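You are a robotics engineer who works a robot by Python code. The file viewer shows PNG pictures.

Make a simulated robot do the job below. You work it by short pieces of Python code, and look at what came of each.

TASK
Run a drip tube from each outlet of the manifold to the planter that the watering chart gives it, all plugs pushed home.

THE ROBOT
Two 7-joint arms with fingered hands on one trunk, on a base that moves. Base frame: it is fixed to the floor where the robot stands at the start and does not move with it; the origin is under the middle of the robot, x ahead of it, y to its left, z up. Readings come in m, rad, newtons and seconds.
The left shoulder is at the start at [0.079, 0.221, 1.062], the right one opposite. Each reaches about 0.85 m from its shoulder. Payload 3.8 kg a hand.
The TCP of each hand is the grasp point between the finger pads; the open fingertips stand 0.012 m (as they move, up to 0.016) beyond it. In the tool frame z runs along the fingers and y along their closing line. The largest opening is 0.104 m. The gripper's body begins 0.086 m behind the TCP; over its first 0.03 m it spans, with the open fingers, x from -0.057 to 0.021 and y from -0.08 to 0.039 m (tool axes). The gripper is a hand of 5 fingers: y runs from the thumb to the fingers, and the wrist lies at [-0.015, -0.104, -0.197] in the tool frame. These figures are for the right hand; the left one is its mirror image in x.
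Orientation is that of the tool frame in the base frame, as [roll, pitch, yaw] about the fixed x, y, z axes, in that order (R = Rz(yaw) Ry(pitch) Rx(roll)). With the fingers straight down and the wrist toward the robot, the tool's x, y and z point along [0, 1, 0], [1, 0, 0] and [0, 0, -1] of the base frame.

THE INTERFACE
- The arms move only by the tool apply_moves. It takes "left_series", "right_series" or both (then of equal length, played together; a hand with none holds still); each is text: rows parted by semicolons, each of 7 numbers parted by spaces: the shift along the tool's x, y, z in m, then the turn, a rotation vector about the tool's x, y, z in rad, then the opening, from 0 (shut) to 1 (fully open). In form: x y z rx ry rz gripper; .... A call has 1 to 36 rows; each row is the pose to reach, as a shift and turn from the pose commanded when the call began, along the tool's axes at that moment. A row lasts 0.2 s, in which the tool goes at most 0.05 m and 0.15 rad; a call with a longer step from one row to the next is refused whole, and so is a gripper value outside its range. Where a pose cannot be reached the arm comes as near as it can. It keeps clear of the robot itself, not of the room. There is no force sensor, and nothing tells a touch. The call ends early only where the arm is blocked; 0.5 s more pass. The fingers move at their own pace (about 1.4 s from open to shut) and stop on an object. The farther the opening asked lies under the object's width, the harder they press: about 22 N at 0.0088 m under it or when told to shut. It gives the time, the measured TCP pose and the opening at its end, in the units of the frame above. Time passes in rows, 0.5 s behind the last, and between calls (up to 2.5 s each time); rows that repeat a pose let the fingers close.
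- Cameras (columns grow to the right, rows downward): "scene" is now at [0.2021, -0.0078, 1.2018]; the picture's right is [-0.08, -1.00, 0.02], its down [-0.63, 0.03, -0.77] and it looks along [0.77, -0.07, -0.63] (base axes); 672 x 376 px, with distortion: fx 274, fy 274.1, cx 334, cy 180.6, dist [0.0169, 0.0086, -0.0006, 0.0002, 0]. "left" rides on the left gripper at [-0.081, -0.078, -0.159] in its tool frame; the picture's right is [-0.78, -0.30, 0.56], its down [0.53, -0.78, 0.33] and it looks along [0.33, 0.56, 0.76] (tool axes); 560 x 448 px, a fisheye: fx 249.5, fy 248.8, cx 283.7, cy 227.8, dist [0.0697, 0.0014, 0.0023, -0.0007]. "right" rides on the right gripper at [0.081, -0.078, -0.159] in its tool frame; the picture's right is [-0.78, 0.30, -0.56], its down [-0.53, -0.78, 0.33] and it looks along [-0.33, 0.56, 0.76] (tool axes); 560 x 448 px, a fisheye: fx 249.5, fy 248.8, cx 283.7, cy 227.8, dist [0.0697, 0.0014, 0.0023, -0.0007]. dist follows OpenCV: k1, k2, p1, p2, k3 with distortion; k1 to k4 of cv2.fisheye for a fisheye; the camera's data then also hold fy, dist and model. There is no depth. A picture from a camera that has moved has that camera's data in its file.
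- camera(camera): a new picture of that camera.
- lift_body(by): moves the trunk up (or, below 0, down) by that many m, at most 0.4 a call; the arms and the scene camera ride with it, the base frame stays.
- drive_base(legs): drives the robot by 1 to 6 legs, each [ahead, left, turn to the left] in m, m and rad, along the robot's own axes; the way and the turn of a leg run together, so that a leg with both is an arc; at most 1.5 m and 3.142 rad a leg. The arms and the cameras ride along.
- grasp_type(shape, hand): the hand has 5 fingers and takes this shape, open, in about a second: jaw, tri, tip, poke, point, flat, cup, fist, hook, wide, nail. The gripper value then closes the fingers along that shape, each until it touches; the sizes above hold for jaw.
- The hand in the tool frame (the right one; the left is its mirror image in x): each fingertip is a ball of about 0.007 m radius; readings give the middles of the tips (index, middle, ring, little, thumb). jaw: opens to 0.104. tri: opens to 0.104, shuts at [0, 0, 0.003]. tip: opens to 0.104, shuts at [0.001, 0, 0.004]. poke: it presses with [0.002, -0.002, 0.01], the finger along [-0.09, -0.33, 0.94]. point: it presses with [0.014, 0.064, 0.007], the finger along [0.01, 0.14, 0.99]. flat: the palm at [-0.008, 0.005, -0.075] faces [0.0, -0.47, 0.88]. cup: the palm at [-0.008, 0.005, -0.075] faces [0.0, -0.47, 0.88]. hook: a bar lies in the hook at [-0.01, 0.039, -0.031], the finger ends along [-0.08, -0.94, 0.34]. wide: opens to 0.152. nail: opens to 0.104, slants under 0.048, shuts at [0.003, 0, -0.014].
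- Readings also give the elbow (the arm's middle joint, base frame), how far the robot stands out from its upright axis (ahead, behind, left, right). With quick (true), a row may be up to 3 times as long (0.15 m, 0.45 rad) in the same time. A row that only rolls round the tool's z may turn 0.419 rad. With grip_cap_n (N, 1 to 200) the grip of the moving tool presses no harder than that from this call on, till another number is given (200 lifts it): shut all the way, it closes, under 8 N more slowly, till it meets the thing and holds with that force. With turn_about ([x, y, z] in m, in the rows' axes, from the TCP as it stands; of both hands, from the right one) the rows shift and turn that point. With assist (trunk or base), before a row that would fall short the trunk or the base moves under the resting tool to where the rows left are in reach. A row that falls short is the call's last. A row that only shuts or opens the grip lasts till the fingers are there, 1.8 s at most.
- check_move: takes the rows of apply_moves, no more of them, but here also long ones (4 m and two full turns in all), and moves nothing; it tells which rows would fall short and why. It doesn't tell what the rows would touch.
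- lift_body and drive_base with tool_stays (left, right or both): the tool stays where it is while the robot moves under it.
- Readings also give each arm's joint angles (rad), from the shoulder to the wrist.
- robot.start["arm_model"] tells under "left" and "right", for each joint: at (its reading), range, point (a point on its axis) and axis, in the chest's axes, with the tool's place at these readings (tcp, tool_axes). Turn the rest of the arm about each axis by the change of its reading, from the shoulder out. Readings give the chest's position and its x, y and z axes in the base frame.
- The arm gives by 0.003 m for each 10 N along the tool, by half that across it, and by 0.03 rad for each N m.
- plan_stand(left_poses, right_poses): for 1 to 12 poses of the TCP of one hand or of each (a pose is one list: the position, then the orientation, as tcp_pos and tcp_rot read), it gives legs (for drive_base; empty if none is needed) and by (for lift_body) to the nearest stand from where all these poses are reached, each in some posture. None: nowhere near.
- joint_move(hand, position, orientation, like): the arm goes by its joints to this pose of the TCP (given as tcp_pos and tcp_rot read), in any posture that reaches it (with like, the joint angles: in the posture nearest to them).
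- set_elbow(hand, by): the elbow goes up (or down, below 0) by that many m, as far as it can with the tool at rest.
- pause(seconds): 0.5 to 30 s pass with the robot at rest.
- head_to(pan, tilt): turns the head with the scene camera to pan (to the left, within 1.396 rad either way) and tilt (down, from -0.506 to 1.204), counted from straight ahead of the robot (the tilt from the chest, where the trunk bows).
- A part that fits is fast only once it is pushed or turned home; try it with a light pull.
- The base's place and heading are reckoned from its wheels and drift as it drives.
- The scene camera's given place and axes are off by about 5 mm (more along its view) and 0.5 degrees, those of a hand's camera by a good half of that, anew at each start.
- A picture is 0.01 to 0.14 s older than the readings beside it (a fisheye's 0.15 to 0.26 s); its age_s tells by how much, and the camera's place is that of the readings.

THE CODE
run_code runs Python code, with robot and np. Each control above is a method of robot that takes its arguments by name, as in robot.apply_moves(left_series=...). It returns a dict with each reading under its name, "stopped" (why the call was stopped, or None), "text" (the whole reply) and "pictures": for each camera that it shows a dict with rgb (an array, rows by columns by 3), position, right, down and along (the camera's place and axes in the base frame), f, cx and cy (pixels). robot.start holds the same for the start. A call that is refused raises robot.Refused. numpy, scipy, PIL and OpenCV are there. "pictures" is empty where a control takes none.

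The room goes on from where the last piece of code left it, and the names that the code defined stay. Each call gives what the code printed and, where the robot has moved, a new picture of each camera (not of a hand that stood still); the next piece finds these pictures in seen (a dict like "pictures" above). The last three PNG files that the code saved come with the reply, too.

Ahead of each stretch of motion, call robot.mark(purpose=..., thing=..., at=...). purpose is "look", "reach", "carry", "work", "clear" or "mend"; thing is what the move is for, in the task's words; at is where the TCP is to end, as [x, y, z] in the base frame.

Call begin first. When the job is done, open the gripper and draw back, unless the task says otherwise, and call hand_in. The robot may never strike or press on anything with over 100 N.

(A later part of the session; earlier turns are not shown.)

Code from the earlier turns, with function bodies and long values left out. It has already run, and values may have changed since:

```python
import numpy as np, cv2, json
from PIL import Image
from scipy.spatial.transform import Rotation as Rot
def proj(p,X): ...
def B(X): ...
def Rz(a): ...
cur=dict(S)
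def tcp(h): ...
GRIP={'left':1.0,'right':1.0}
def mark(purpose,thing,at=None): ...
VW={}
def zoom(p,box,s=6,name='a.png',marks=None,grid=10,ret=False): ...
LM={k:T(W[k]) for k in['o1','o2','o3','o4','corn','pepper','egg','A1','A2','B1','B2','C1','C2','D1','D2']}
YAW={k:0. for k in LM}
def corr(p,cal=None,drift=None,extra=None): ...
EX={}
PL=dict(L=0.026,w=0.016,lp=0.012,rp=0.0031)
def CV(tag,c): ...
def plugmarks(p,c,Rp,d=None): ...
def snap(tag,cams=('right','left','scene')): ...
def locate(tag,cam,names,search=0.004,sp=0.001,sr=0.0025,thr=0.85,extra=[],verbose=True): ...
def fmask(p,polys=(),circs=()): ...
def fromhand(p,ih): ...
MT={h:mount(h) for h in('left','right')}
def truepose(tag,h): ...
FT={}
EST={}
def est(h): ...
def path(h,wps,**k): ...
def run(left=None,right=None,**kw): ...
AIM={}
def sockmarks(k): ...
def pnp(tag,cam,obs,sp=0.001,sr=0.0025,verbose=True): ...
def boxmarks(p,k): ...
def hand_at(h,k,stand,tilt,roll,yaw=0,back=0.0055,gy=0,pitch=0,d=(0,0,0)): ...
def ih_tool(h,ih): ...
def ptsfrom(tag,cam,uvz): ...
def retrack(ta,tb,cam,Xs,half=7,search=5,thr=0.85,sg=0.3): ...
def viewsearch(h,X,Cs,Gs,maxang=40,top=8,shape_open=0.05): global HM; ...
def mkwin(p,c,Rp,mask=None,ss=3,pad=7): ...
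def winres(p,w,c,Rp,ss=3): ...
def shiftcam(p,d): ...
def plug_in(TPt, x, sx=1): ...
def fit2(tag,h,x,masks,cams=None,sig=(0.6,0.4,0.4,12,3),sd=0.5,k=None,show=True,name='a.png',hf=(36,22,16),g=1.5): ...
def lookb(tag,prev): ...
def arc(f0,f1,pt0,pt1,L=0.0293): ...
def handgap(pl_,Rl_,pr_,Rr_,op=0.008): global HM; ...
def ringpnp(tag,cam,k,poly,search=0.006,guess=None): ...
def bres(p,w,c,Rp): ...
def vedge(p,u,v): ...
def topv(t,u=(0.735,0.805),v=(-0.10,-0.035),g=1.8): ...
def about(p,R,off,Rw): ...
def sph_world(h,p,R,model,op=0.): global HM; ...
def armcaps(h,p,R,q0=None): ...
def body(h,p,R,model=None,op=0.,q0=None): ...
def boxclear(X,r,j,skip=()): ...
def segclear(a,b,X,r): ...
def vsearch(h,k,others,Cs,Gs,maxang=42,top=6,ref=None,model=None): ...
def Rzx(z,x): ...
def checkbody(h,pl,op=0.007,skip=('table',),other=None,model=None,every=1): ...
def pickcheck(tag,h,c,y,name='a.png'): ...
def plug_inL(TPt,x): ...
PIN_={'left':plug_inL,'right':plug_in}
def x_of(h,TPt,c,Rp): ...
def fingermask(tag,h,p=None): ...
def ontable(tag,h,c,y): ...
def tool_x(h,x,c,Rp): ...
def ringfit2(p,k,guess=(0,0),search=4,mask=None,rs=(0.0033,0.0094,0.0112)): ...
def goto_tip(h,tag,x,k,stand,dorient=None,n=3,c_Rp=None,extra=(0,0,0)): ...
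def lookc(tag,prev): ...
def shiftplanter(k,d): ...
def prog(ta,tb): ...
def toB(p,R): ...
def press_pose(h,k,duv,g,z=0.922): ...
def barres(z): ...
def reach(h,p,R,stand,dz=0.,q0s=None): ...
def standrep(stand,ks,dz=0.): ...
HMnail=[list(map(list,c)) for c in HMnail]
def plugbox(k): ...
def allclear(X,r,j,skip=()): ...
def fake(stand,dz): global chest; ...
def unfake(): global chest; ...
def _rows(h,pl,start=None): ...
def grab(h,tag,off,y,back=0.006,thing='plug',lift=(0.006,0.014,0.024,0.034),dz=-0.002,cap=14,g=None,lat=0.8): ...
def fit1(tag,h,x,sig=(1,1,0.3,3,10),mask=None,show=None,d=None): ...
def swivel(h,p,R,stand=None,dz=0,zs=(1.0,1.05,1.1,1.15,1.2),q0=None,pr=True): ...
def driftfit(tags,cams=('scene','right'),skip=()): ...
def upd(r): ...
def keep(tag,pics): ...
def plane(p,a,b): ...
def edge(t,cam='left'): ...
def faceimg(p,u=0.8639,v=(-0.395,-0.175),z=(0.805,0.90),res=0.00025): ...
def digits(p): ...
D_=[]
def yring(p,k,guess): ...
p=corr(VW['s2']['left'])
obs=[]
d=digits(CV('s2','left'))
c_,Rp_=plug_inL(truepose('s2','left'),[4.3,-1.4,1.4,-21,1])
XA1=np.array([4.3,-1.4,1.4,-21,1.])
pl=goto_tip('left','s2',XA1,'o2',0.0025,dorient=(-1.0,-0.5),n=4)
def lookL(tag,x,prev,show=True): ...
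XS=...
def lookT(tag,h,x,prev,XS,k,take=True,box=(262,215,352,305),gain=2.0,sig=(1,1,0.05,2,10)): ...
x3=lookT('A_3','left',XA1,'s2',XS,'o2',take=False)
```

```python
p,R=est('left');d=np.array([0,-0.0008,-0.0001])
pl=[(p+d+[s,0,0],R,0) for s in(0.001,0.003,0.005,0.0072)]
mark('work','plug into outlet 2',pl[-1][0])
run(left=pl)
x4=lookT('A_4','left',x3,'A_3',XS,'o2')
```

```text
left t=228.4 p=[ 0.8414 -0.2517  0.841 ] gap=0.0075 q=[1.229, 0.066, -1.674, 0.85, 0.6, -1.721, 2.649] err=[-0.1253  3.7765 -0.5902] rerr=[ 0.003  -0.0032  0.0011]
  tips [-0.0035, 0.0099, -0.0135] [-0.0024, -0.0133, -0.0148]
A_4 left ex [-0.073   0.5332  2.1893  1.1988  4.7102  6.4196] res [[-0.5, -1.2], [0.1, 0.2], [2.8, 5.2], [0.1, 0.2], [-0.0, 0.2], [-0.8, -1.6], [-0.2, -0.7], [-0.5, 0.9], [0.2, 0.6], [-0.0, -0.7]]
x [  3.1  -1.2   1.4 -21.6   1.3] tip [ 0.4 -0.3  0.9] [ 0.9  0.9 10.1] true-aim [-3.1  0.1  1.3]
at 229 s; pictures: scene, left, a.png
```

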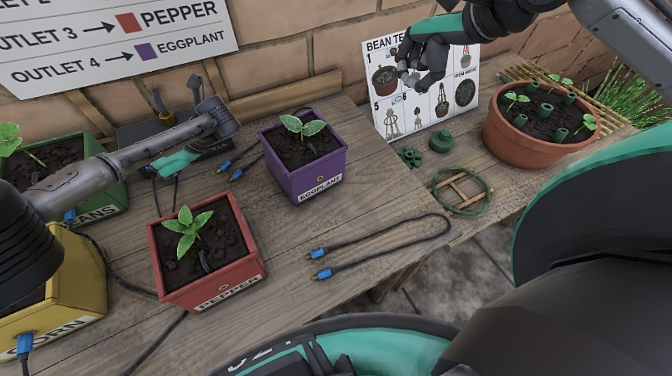

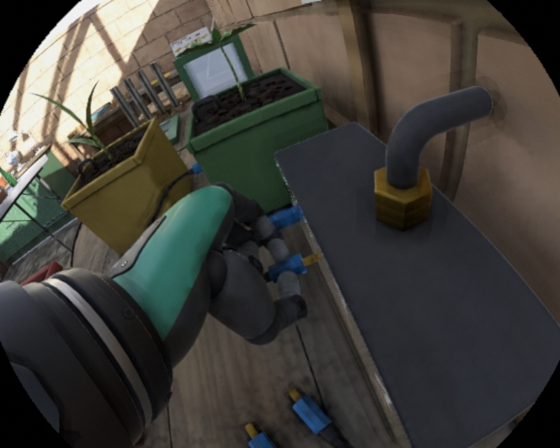

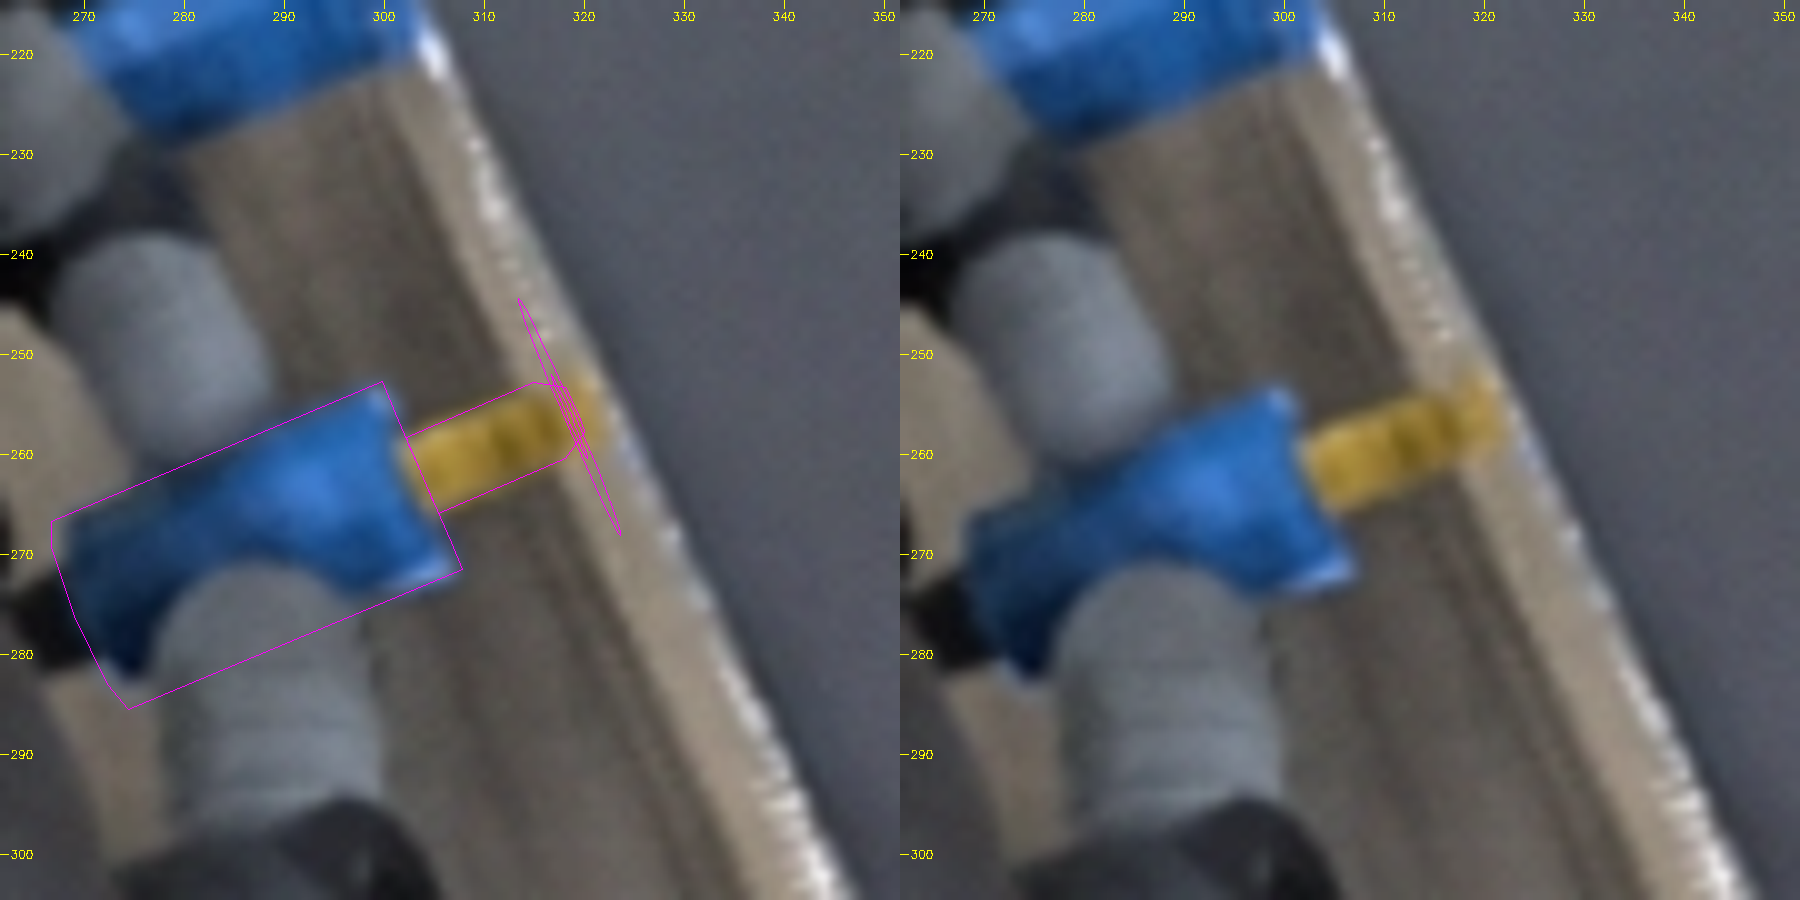

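```python
snap('A_5',('right','scene'));VW['A_4'].update(VW['A_5'])
c_,Rp_=plug_inL(truepose('A_4','left'),x4);ims=[]
for cam in('right','scene'):
    p=corr(VW['A_5'][cam]);u=np.round(proj(p,B(c_))).astype(int);hf=30
    ims.append(zoom(dict(p,rgb=np.clip(p['rgb']*1.8,0,255).astype(np.uint8)),(u[0]-hf,u[1]-hf,u[0]+hf,u[1]+hf),12,marks=plugmarks(p,c_,Rp_),ret=True))
Image.fromarray(np.hstack(ims)).save('a.png')
ims=[]
for t,cam,hf in(('r5','scene',16),('r6','right',16),('r5','right',22),('s1','scene',22)):
    row=[];p=CV(t,cam)
    for dz in(0,3):
        x0=fit1(t,'left',XA1,sig=(1,1,0.05,2,10))[0];x0=x0+[0,0.445*dz,dz,0,0]
        pp,R=truepose(t,'left');c_,Rp_=plug_inL((pp,R),x0);u=np.round(proj(p,B(pp+R@[-0.005,0,-0.014]))).astype(int);tt=pp+FT[t]['left']@R.T
        row.append(cv2.resize(zoom(dict(p,rgb=np.clip(p['rgb']*1.6,0,255).astype(np.uint8)),(u[0]-hf,u[1]-hf,u[0]+hf,u[1]+hf),14,marks=plugmarks(p,c_,Rp_)+list(proj(p,B(tt[[0,4]]))),ret=True),(470,470)))
    ims.append(np.vstack(row))
Image.fromarray(np.hstack(ims)).save('b.png')
```

```text
at 231 s; pictures: a.png, b.png
```

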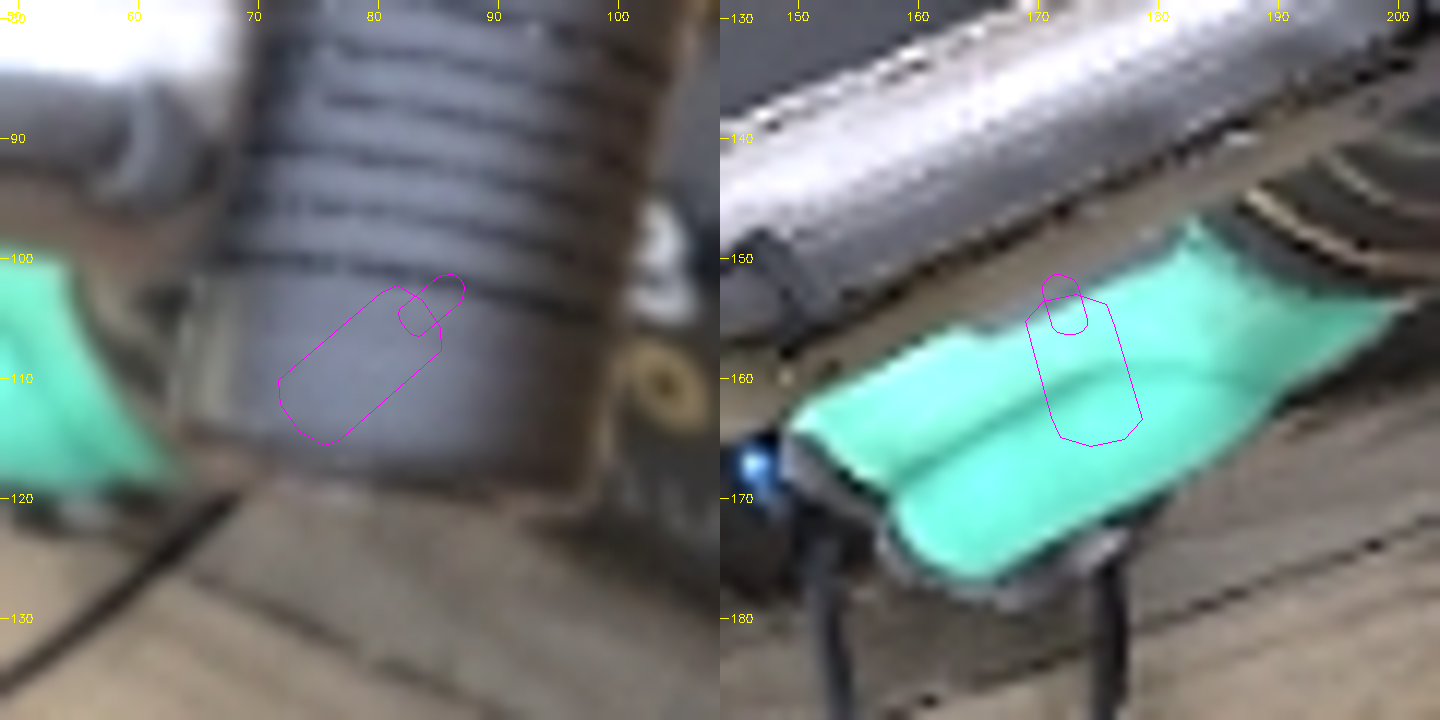

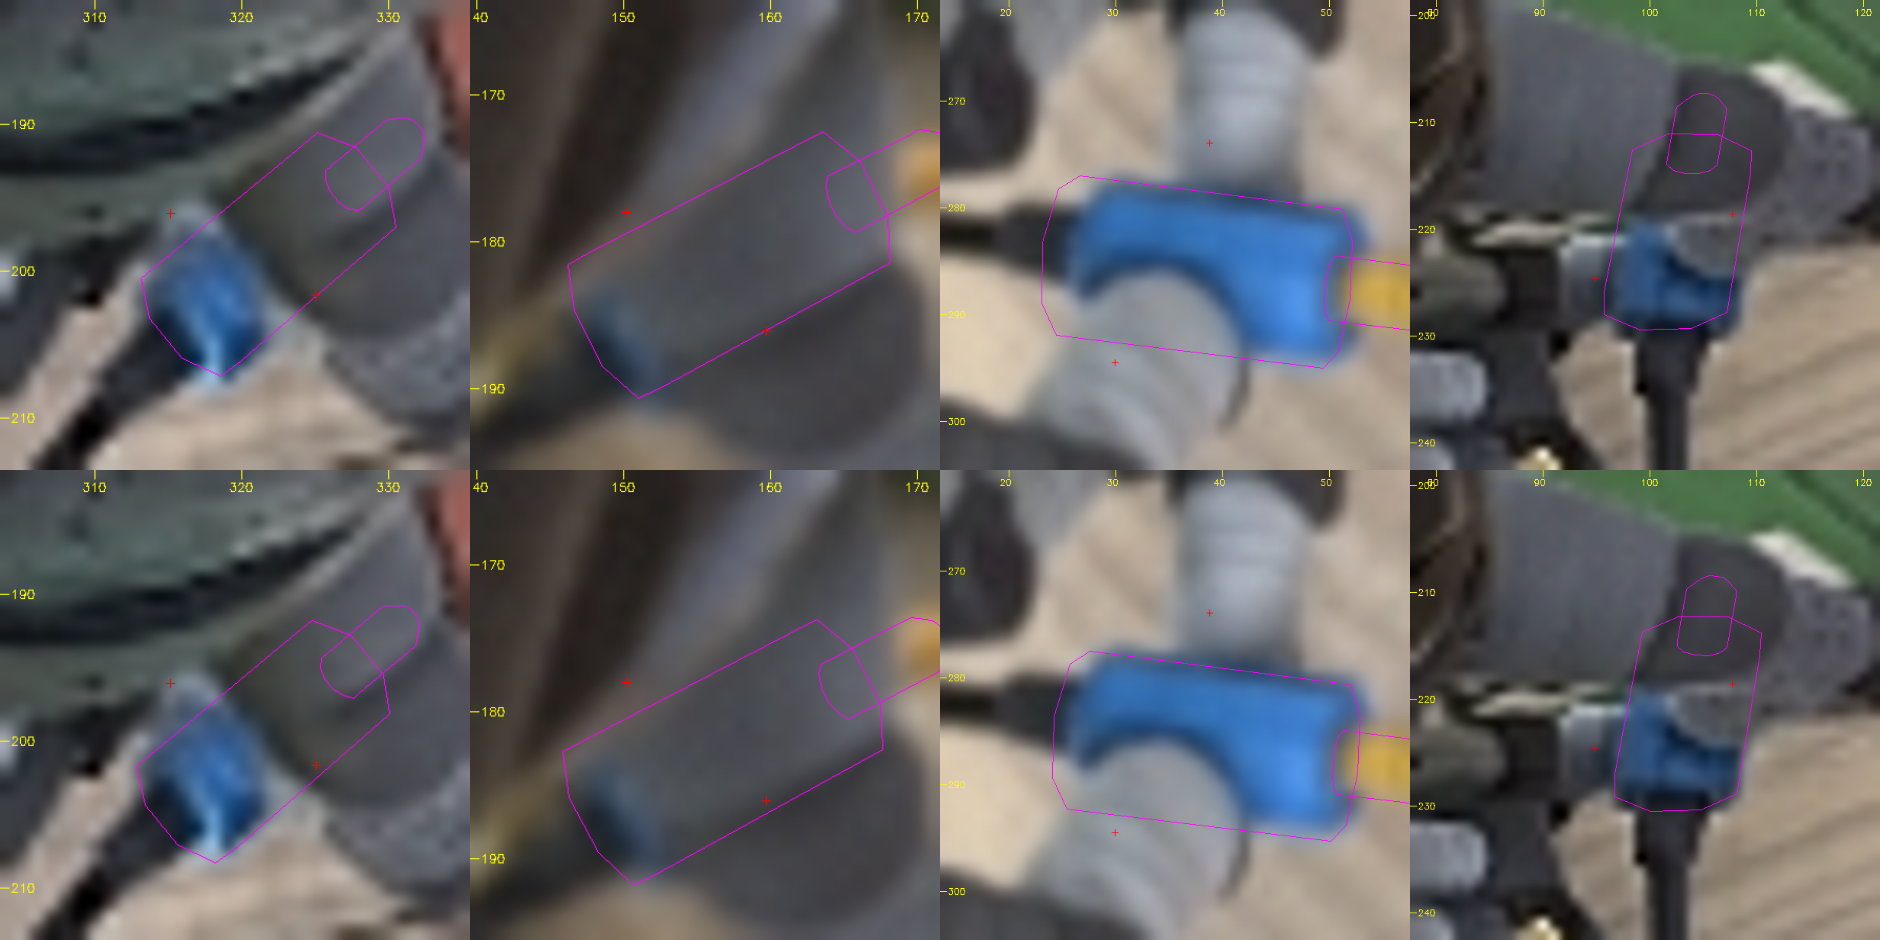

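```python
p,R=est('left');rayd=np.array([0,0.56,-0.83]);d=-rayd*0.0022
pl=[(p+[-0.003,0,0],R,0),(p+[-0.0045,0,0]+d*0.6,R,0),(p+[-0.004,0,0]+d,R,0),(p+[-0.002,0,0]+d,R,0),(p+[0.0003,0,0]+d,R,0)]
mark('mend','plug into outlet 2',pl[-1][0])
run(left=pl)
XS2=[XS[i] for i in(0,1,3,4,5,6,7,8)]
x4=x4+[0,0.445*2,2,0,0]
x5=lookT('A_6','left',x4,'A_4',XS2,'o2')
```

```text
left t=232.9 p=[ 0.8427 -0.254   0.843 ] gap=0.0071 q=[1.23, 0.058, -1.669, 0.836, 0.599, -1.719, 2.641] err=[ 0.8676  2.7241 -0.4162] rerr=[ 0.003  -0.0032  0.0011]
  tips [-0.0035, 0.0099, -0.0135] [-0.0031, -0.014, -0.0156]
lost [ 0.8668 -0.1817  0.897 ] 0.59
A_6 left ex [ 0.8654 -0.1046  2.0387 -0.327   0.9387  4.587 ] res [[-0.1, 0.4], [0.2, -0.0], [0.1, -0.1], [1.4, 2.4], [-0.6, -1.1], [-0.4, 0.1], [-0.2, -0.2]]
x [  2.7  -0.8   3.4 -21.    2.9] tip [ 2.6 -0.7  1.6] [ 2.3 -0.3  9.8] true-aim [-0.9 -0.7  1.5]
at 233 s; pictures: scene, a.png
```

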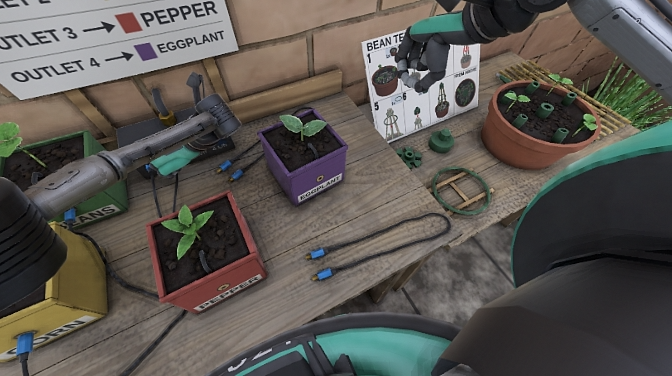

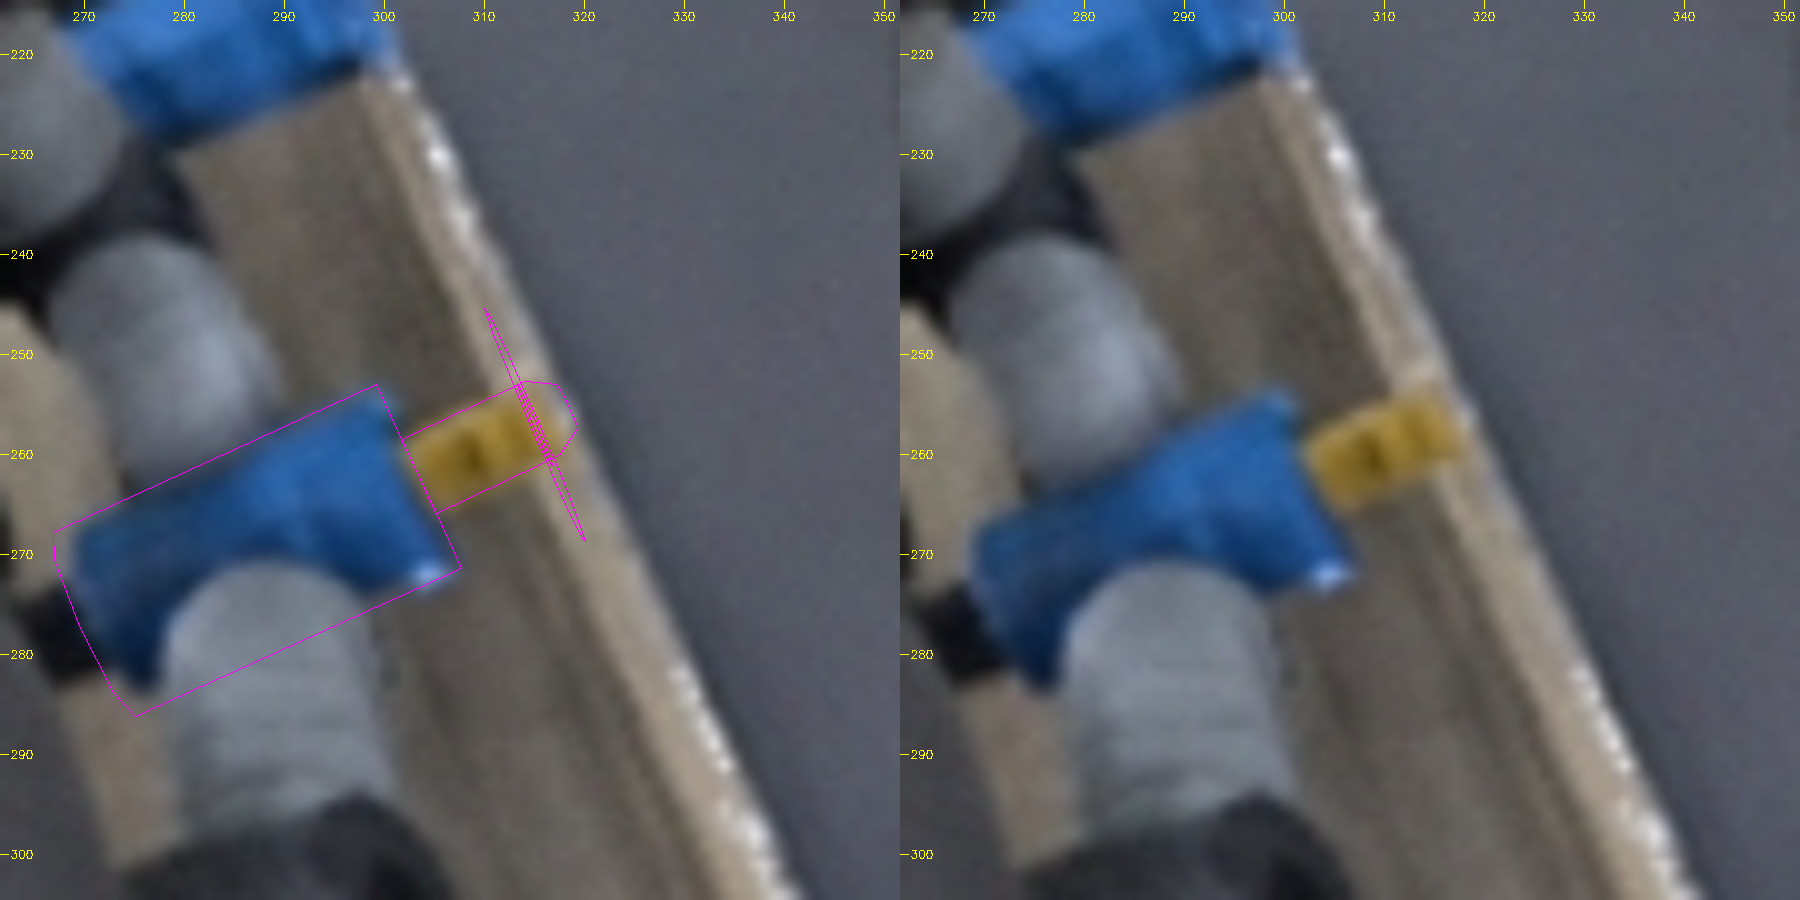

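```python
p,R=est('left')
pl=[(p+[s,0,0],R,0) for s in(0.0015,0.003,0.005,0.0075,0.010,0.0125,0.0135)]
mark('work','plug into outlet 2',pl[-1][0])
run(left=pl,grip_cap_n=28)
x6=lookT('A_7','left',x5,'A_6',XS2,'o2')
```

```text
left t=235.5 p=[ 0.8498 -0.2544  0.8438] gap=0.0071 q=[1.23, 0.017, -1.665, 0.747, 0.595, -1.682, 2.608] err=[-5.5882  2.2894  0.3838] rerr=[ 0.0031 -0.0012 -0.0009]
  tips [-0.0032, 0.0102, -0.0142] [-0.0004, -0.0121, -0.0153]
lost [ 0.8668 -0.1817  0.897 ] 0.69
lost [ 0.8077 -0.3347  0.8086] 0.8
A_7 left ex [-0.4529 -0.6581  3.5063 -3.9347  1.6589  5.9238] res [[0.4, 0.2], [-0.0, -0.2], [1.0, -0.1], [-0.4, -0.1], [-0.7, 0.1], [-0.4, 0.5]]
x [ -0.6   0.1   3.5 -21.    5.4] tip [6.6 0.7 1.6] [ 4.9 -0.6  9.7] true-aim [-6.9 -1.1  1.2]
at 236 s; pictures: scene, left, a.png
```

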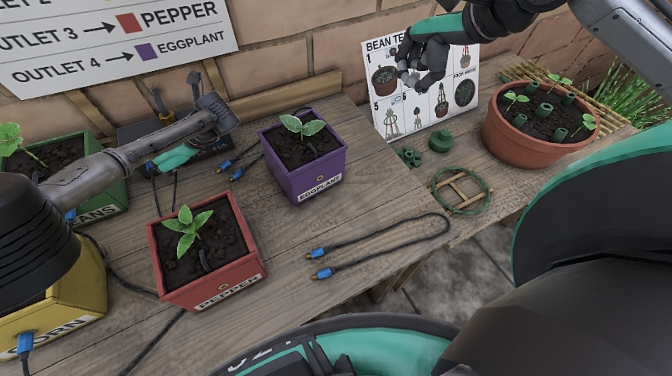

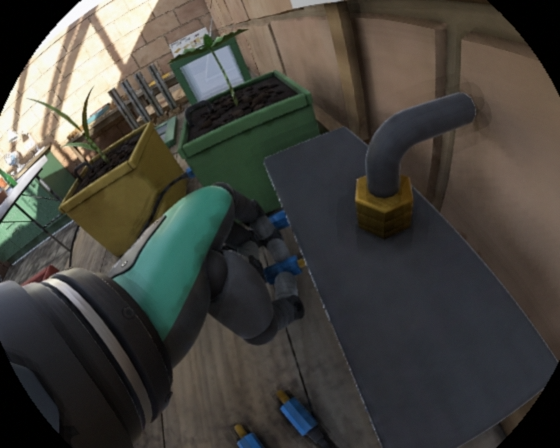

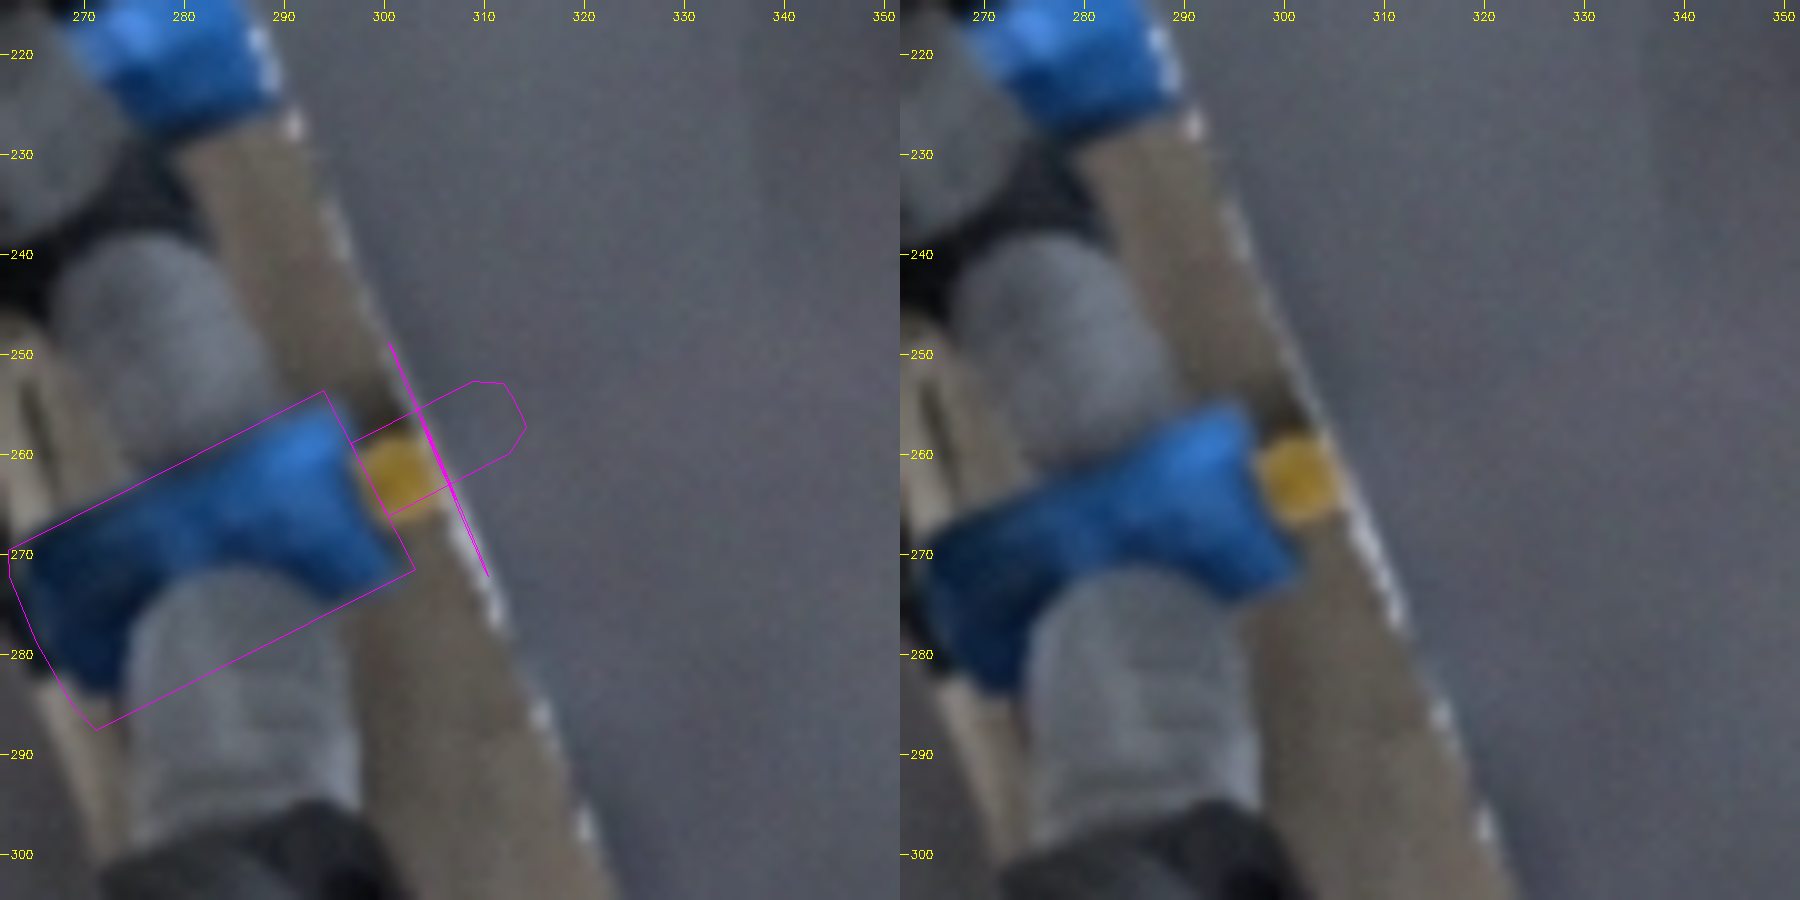

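```python
p,R=est('left');d=rayd*0.0009
pl=[(p+[s,0,0]+d*w,R,0) for s,w in((0.0003,0.6),(0.0015,1),(0.003,1),(0.0042,1))]
mark('work','plug into outlet 2',pl[-1][0])
run(left=pl,grip_cap_n=36)
x7=lookT('A_8','left',x6,'A_7',XS2,'o2',box=(252,215,342,305))
```

```text
left t=237.6 p=[ 0.8535 -0.2539  0.8441] gap=0.0077 q=[1.229, 0.0, -1.663, 0.707, 0.593, -1.669, 2.595] err=[-6.0266  2.2858  1.4308] rerr=[ 0.003  -0.0032  0.0031]
  tips [-0.0032, 0.0102, -0.0142] [0.0009, -0.0115, -0.016]
lost [ 0.8668 -0.1817  0.897 ] 0.7
lost [ 0.921  -0.1643  0.926 ] 0.73
A_8 left ex [ 1.8253 -0.7056  2.2284 -2.0719  1.6318  9.624 ] res [[-0.2, 0.6], [-0.2, -0.3], [0.6, 0.1], [1.7, 2.1], [-0.5, -0.7], [-0.5, -0.1]]
x [ -2.6   0.6   3.5 -21.7   5.4] tip [7.8 0.5 2. ] [5.2 0.  9.9] true-aim [-7.8 -2.1  2.6]
at 238 s; pictures: scene, a.png
```

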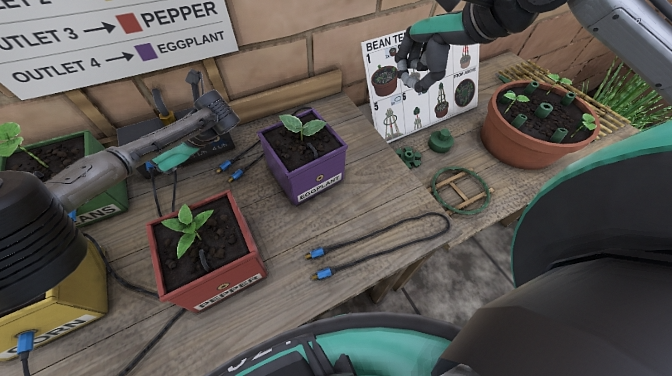

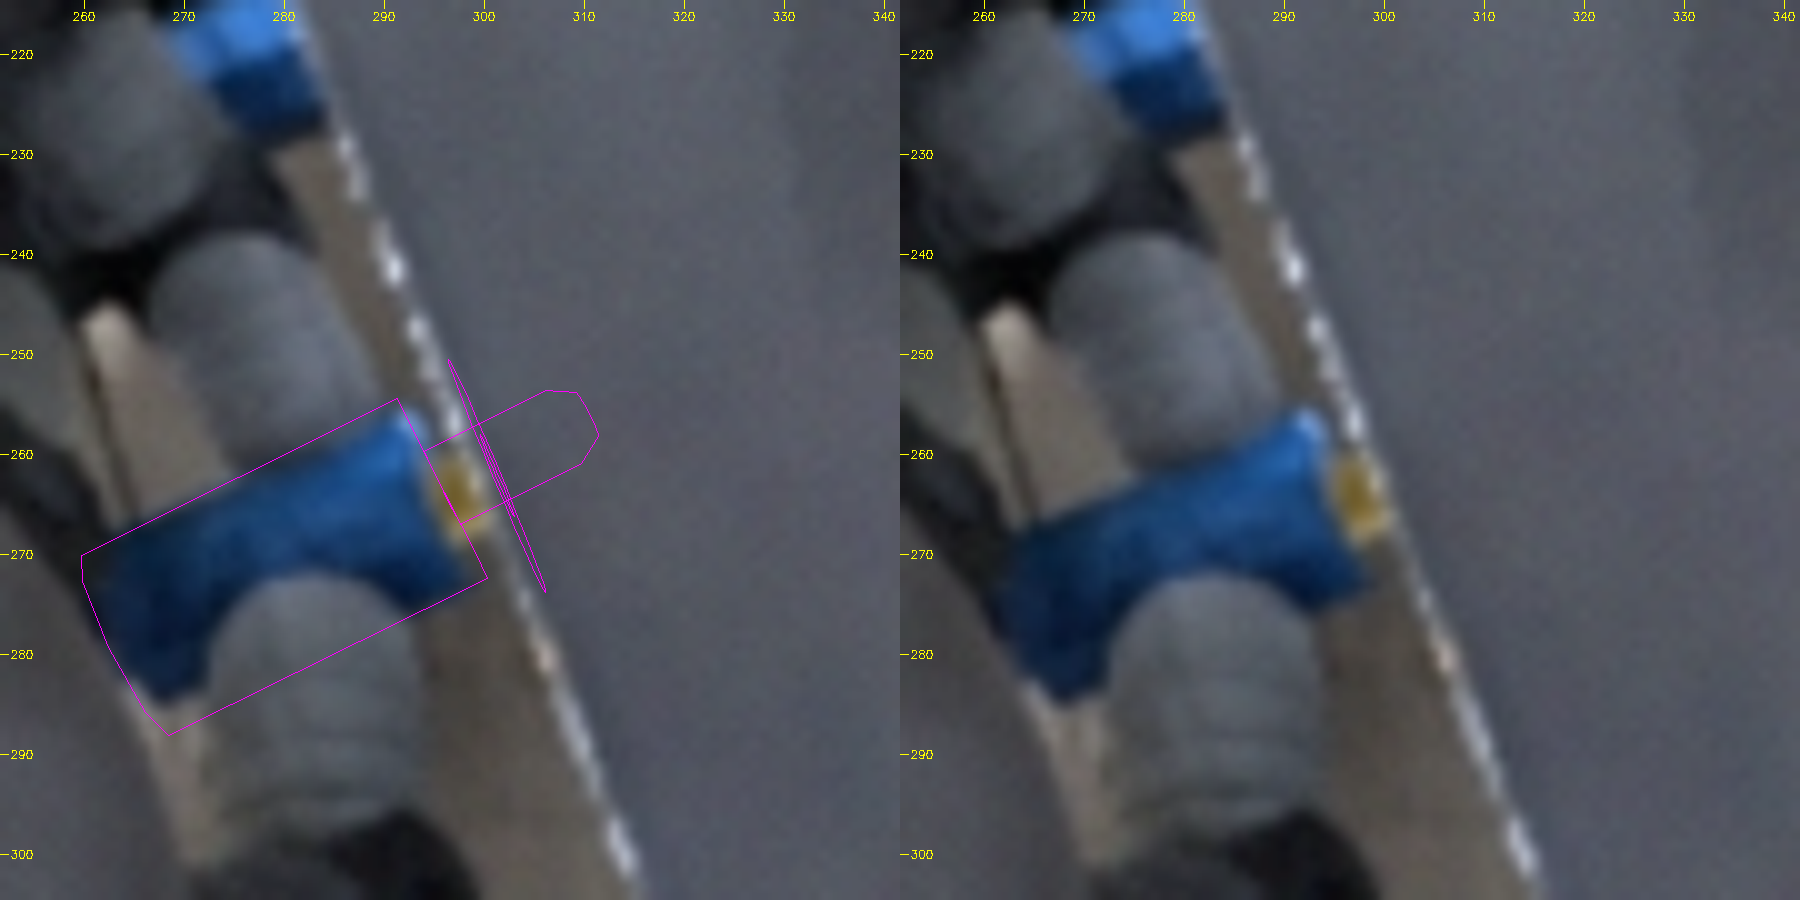

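```python
p,R=est('left')
Pg,Rg=hand_at('left','o2',-0.0078,21,13,back=0.0055,d=(0,0,-0.0008));Pg=Pg+[0.0008,0,-0.0011]
print((Pg-p)*1000,allclear(*sph_world('left',Pg,Rg,HMnail,0.008))[:3])
pu=p+[-0.0072,0,-0.0005]
mark('mend','plug in outlet 2',Pg)
run(left=[(p+[-0.003,0,0],R,0),(pu,R,0)],grip_cap_n=20)
EST['left']=(pu,R);GRIP['left']=0.155
run(left=[(pu,R,0.155)]+path('left',[(Pg,Rg,0.155)],n=3))
x8=lookT('A_9','left',[5.5,0,0,-21,0],'A_7',XS2,'o2',box=(252,215,342,305),sig=(2,2,0.05,2,10))
```

```text
[-14.1329   1.1127  -4.2784] [(0.0, 'p_o1', 'index'), (0.0075, 't_o1', 'index'), (0.0139, 'man', 'index')]
left t=239.4 p=[ 0.8533 -0.2533  0.8433] gap=0.0069 q=[1.243, 0.016, -1.702, 0.745, 0.63, -1.672, 2.621] err=[0.8936 2.9504 1.1308] rerr=[ 0.0048 -0.0034  0.0018]
  tips [-0.0039, 0.0108, -0.014] [0.0001, -0.0133, -0.0146]
left t=241.5 p=[ 0.8462 -0.2521  0.8366] gap=0.0165 q=[1.222, -0.033, -1.723, 0.679, 0.609, -1.693, 2.627] err=[ 0.8159  2.9787 -1.7908] rerr=[0.0014 0.0036 0.0036]
  tips [-0.0029, 0.0154, -0.0141] [-0.0025, -0.0156, -0.0153]
lost [ 0.8668 -0.1817  0.897 ] 0.63
lost [ 0.8077 -0.3347  0.8086] 0.79
lost [ 0.7993 -0.1553  0.926 ] 0.79
A_9 left ex [ 0.9531 -1.0041  1.8329  8.1979 -0.1989  5.1686] res [[-3.1, -0.4], [-0.2, -0.0], [0.8, 0.3], [0.0, 0.1], [0.1, -0.1]]
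x [  4.    2.3   0.  -16.9  -1.5] tip [ 6.8 -0.4  1.8] [-1.9 -3.8 13.6] true-aim [-1.4 -1.4  1.2]
at 242 s; pictures: scene, left, a.png
```

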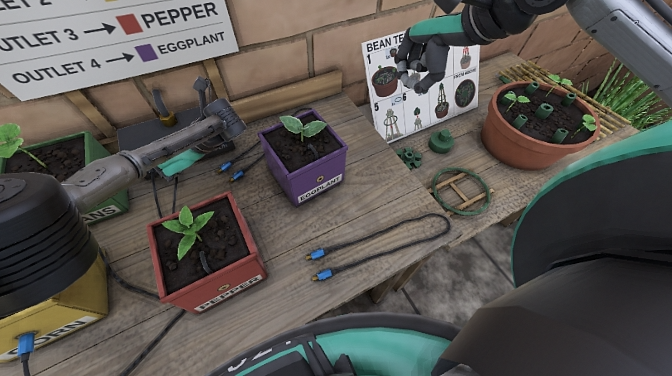

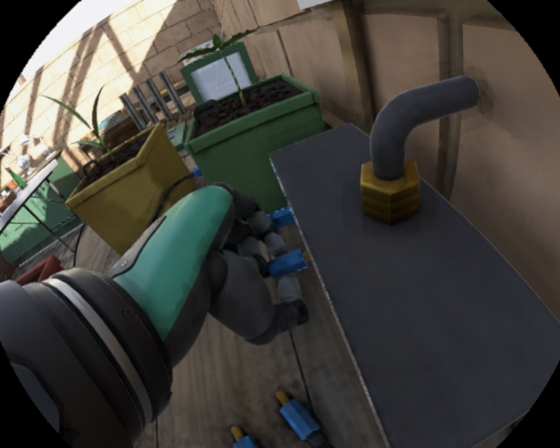

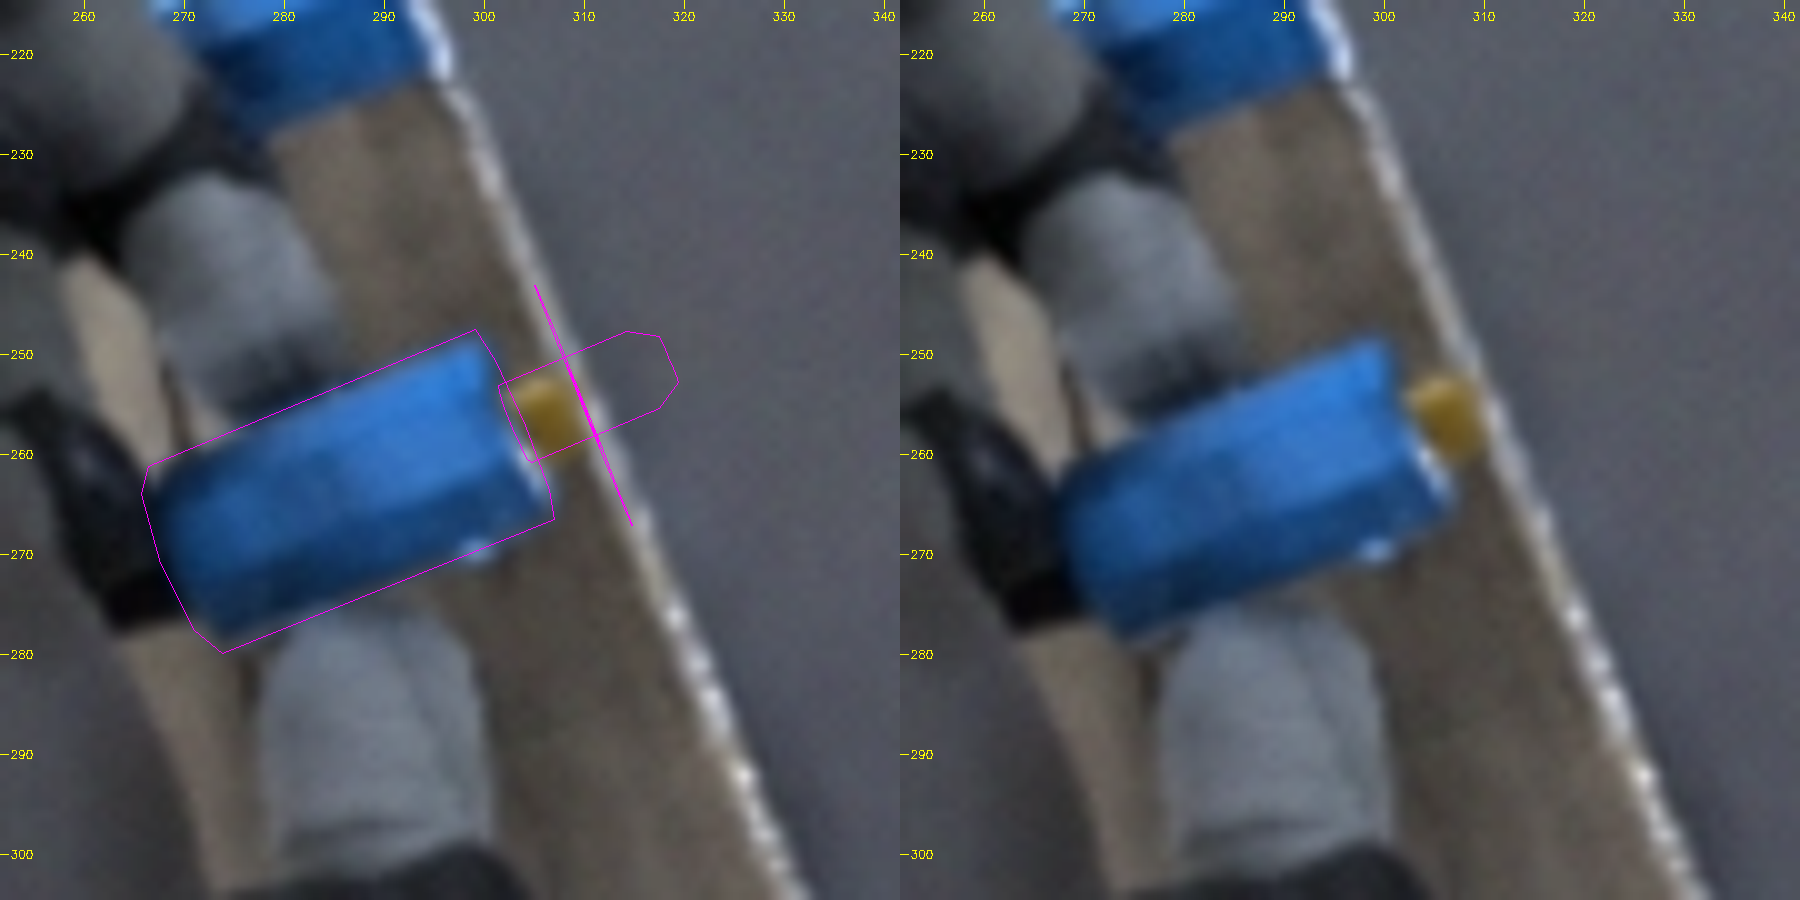

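```python
p,R=est('left');p2=p+[-0.0012,0.0009,0.0016]
mark('mend','plug in outlet 2',p2)
run(left=[(p2,R,0.155),(p2,R,0),(p2,R,0)],grip_cap_n=12)
x9=lookT('A_10','left',[5.5,0,0,-20,0],'A_9',XS2,'o2',box=(252,215,342,305),sig=(2,2,0.05,2,10))
```

```text
left t=244.0 p=[ 0.8448 -0.252   0.8395] gap=0.0093 q=[1.223, -0.017, -1.721, 0.707, 0.609, -1.703, 2.634] err=[ 0.6221  2.2442 -0.4908] rerr=[0.0014 0.0036 0.0036]
  tips [-0.0034, 0.01, -0.0139] [-0.0028, -0.0146, -0.015]
A_10 left ex [-0.6748 -1.1771  1.2234  2.6901 -0.9183  4.388 ] res [[-0.1, 0.5], [-0.0, -0.3], [0.1, 0.0], [0.1, -0.0], [-0.5, -0.7], [0.2, 0.4], [0.1, -0.3], [-0.1, 0.3]]
x [  5.2   1.3   0.  -18.3  -1.6] tip [ 6.7 -0.5  2. ] [-1.8 -2.4 13.3] true-aim [-1.5 -1.6  0.7]
at 244 s; pictures: scene, left, a.png
```

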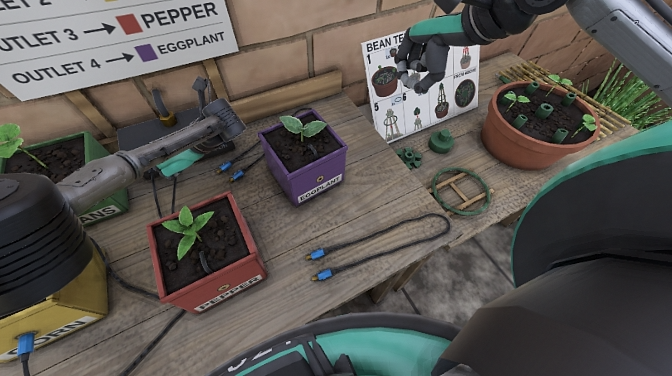

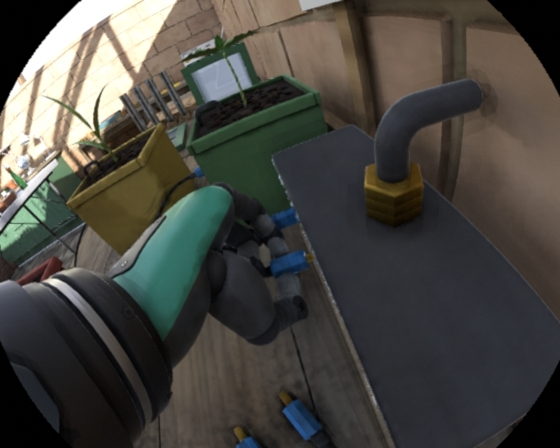

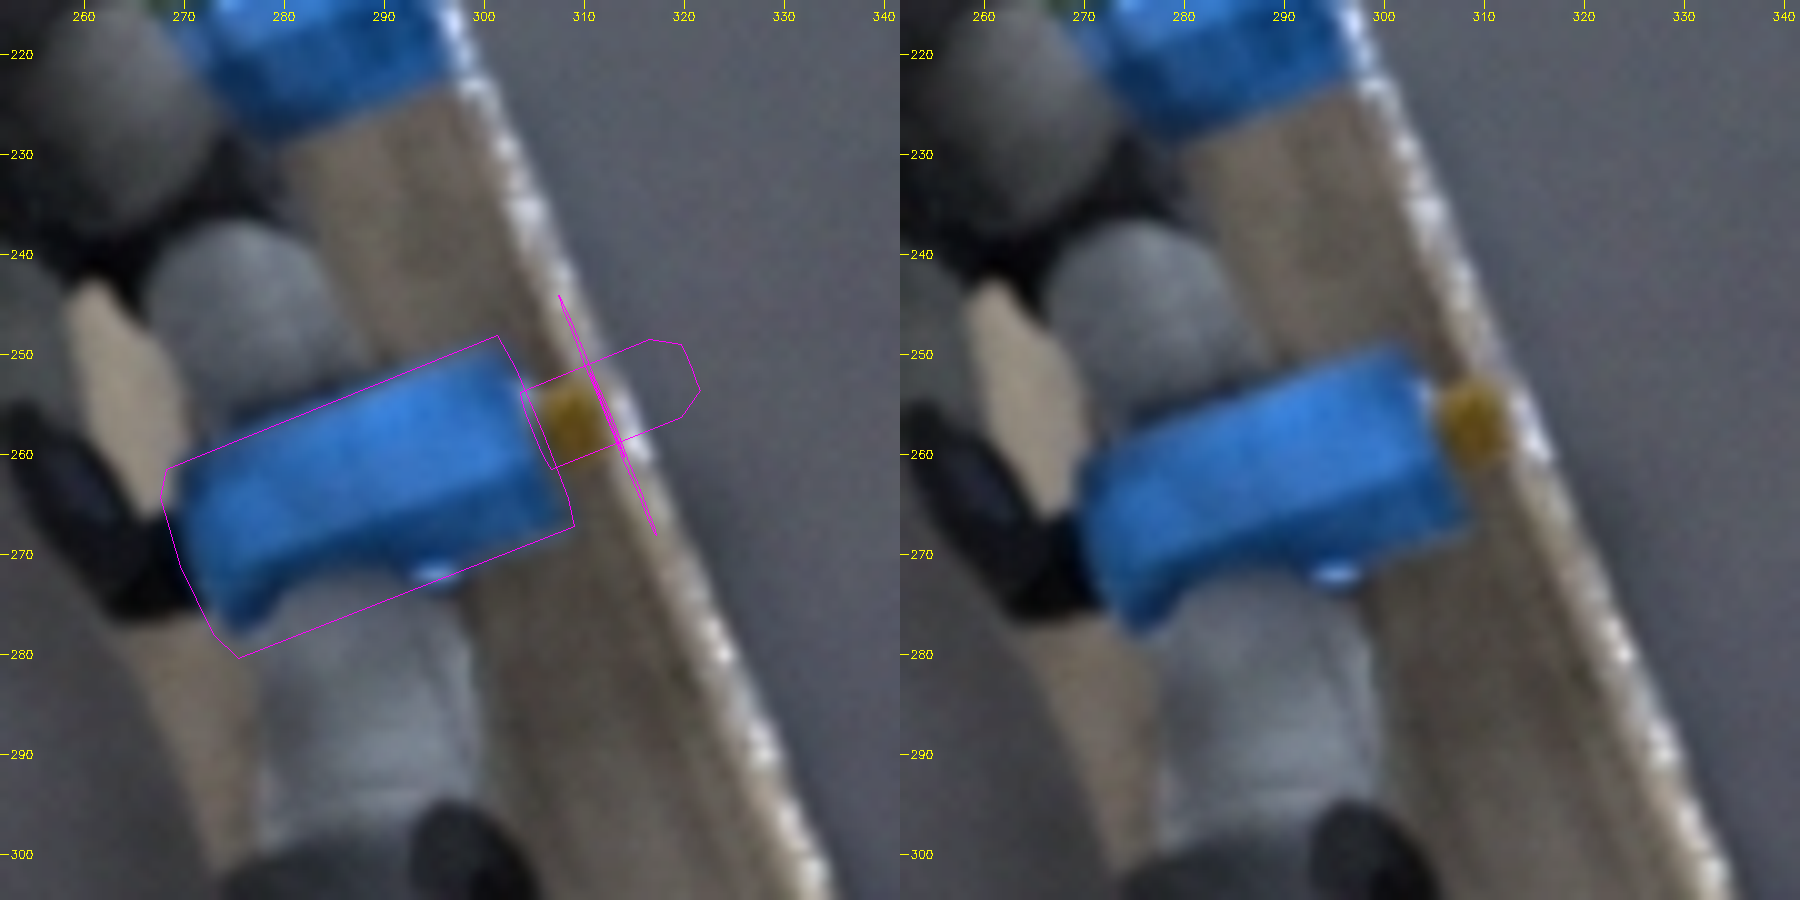

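```python
p,R=est('left')
pl=[(p+[s,0,-s*0.07],R,0) for s in(0.0005,0.0025,0.005,0.0075,0.0095,0.0105)]
mark('work','plug into outlet 2',pl[-1][0])
run(left=pl,grip_cap_n=34)
x10=lookT('A_11','left',x9,'A_10',XS2,'o2',box=(252,215,342,305),sig=(2,2,0.05,2,10))
```

```text
left t=246.4 p=[ 0.8494 -0.2517  0.8376] gap=0.0077 q=[1.203, -0.056, -1.665, 0.62, 0.55, -1.677, 2.592] err=[-5.3494  2.4956 -1.6558] rerr=[ 0.0001 -0.0003  0.0053]
  tips [-0.0042, 0.0086, -0.0151] [0.0012, -0.0124, -0.0174]
A_11 left ex [ 0.2731 -0.8555  3.3642  5.9437  1.8046  6.3877] res [[0.0, 0.2], [0.2, 0.0], [0.3, -0.0], [0.3, -0.0], [-0.4, -0.0], [0.2, -0.2], [-0.7, 0.1], [-0.6, -0.0]]
x [ -0.5   3.1   0.  -20.7  -5.3] tip [ 6.7  0.7 -0.6] [-4.5  0.9 13.2] true-aim [-6.6 -1.   0. ]
at 247 s; pictures: scene, left, a.png
```

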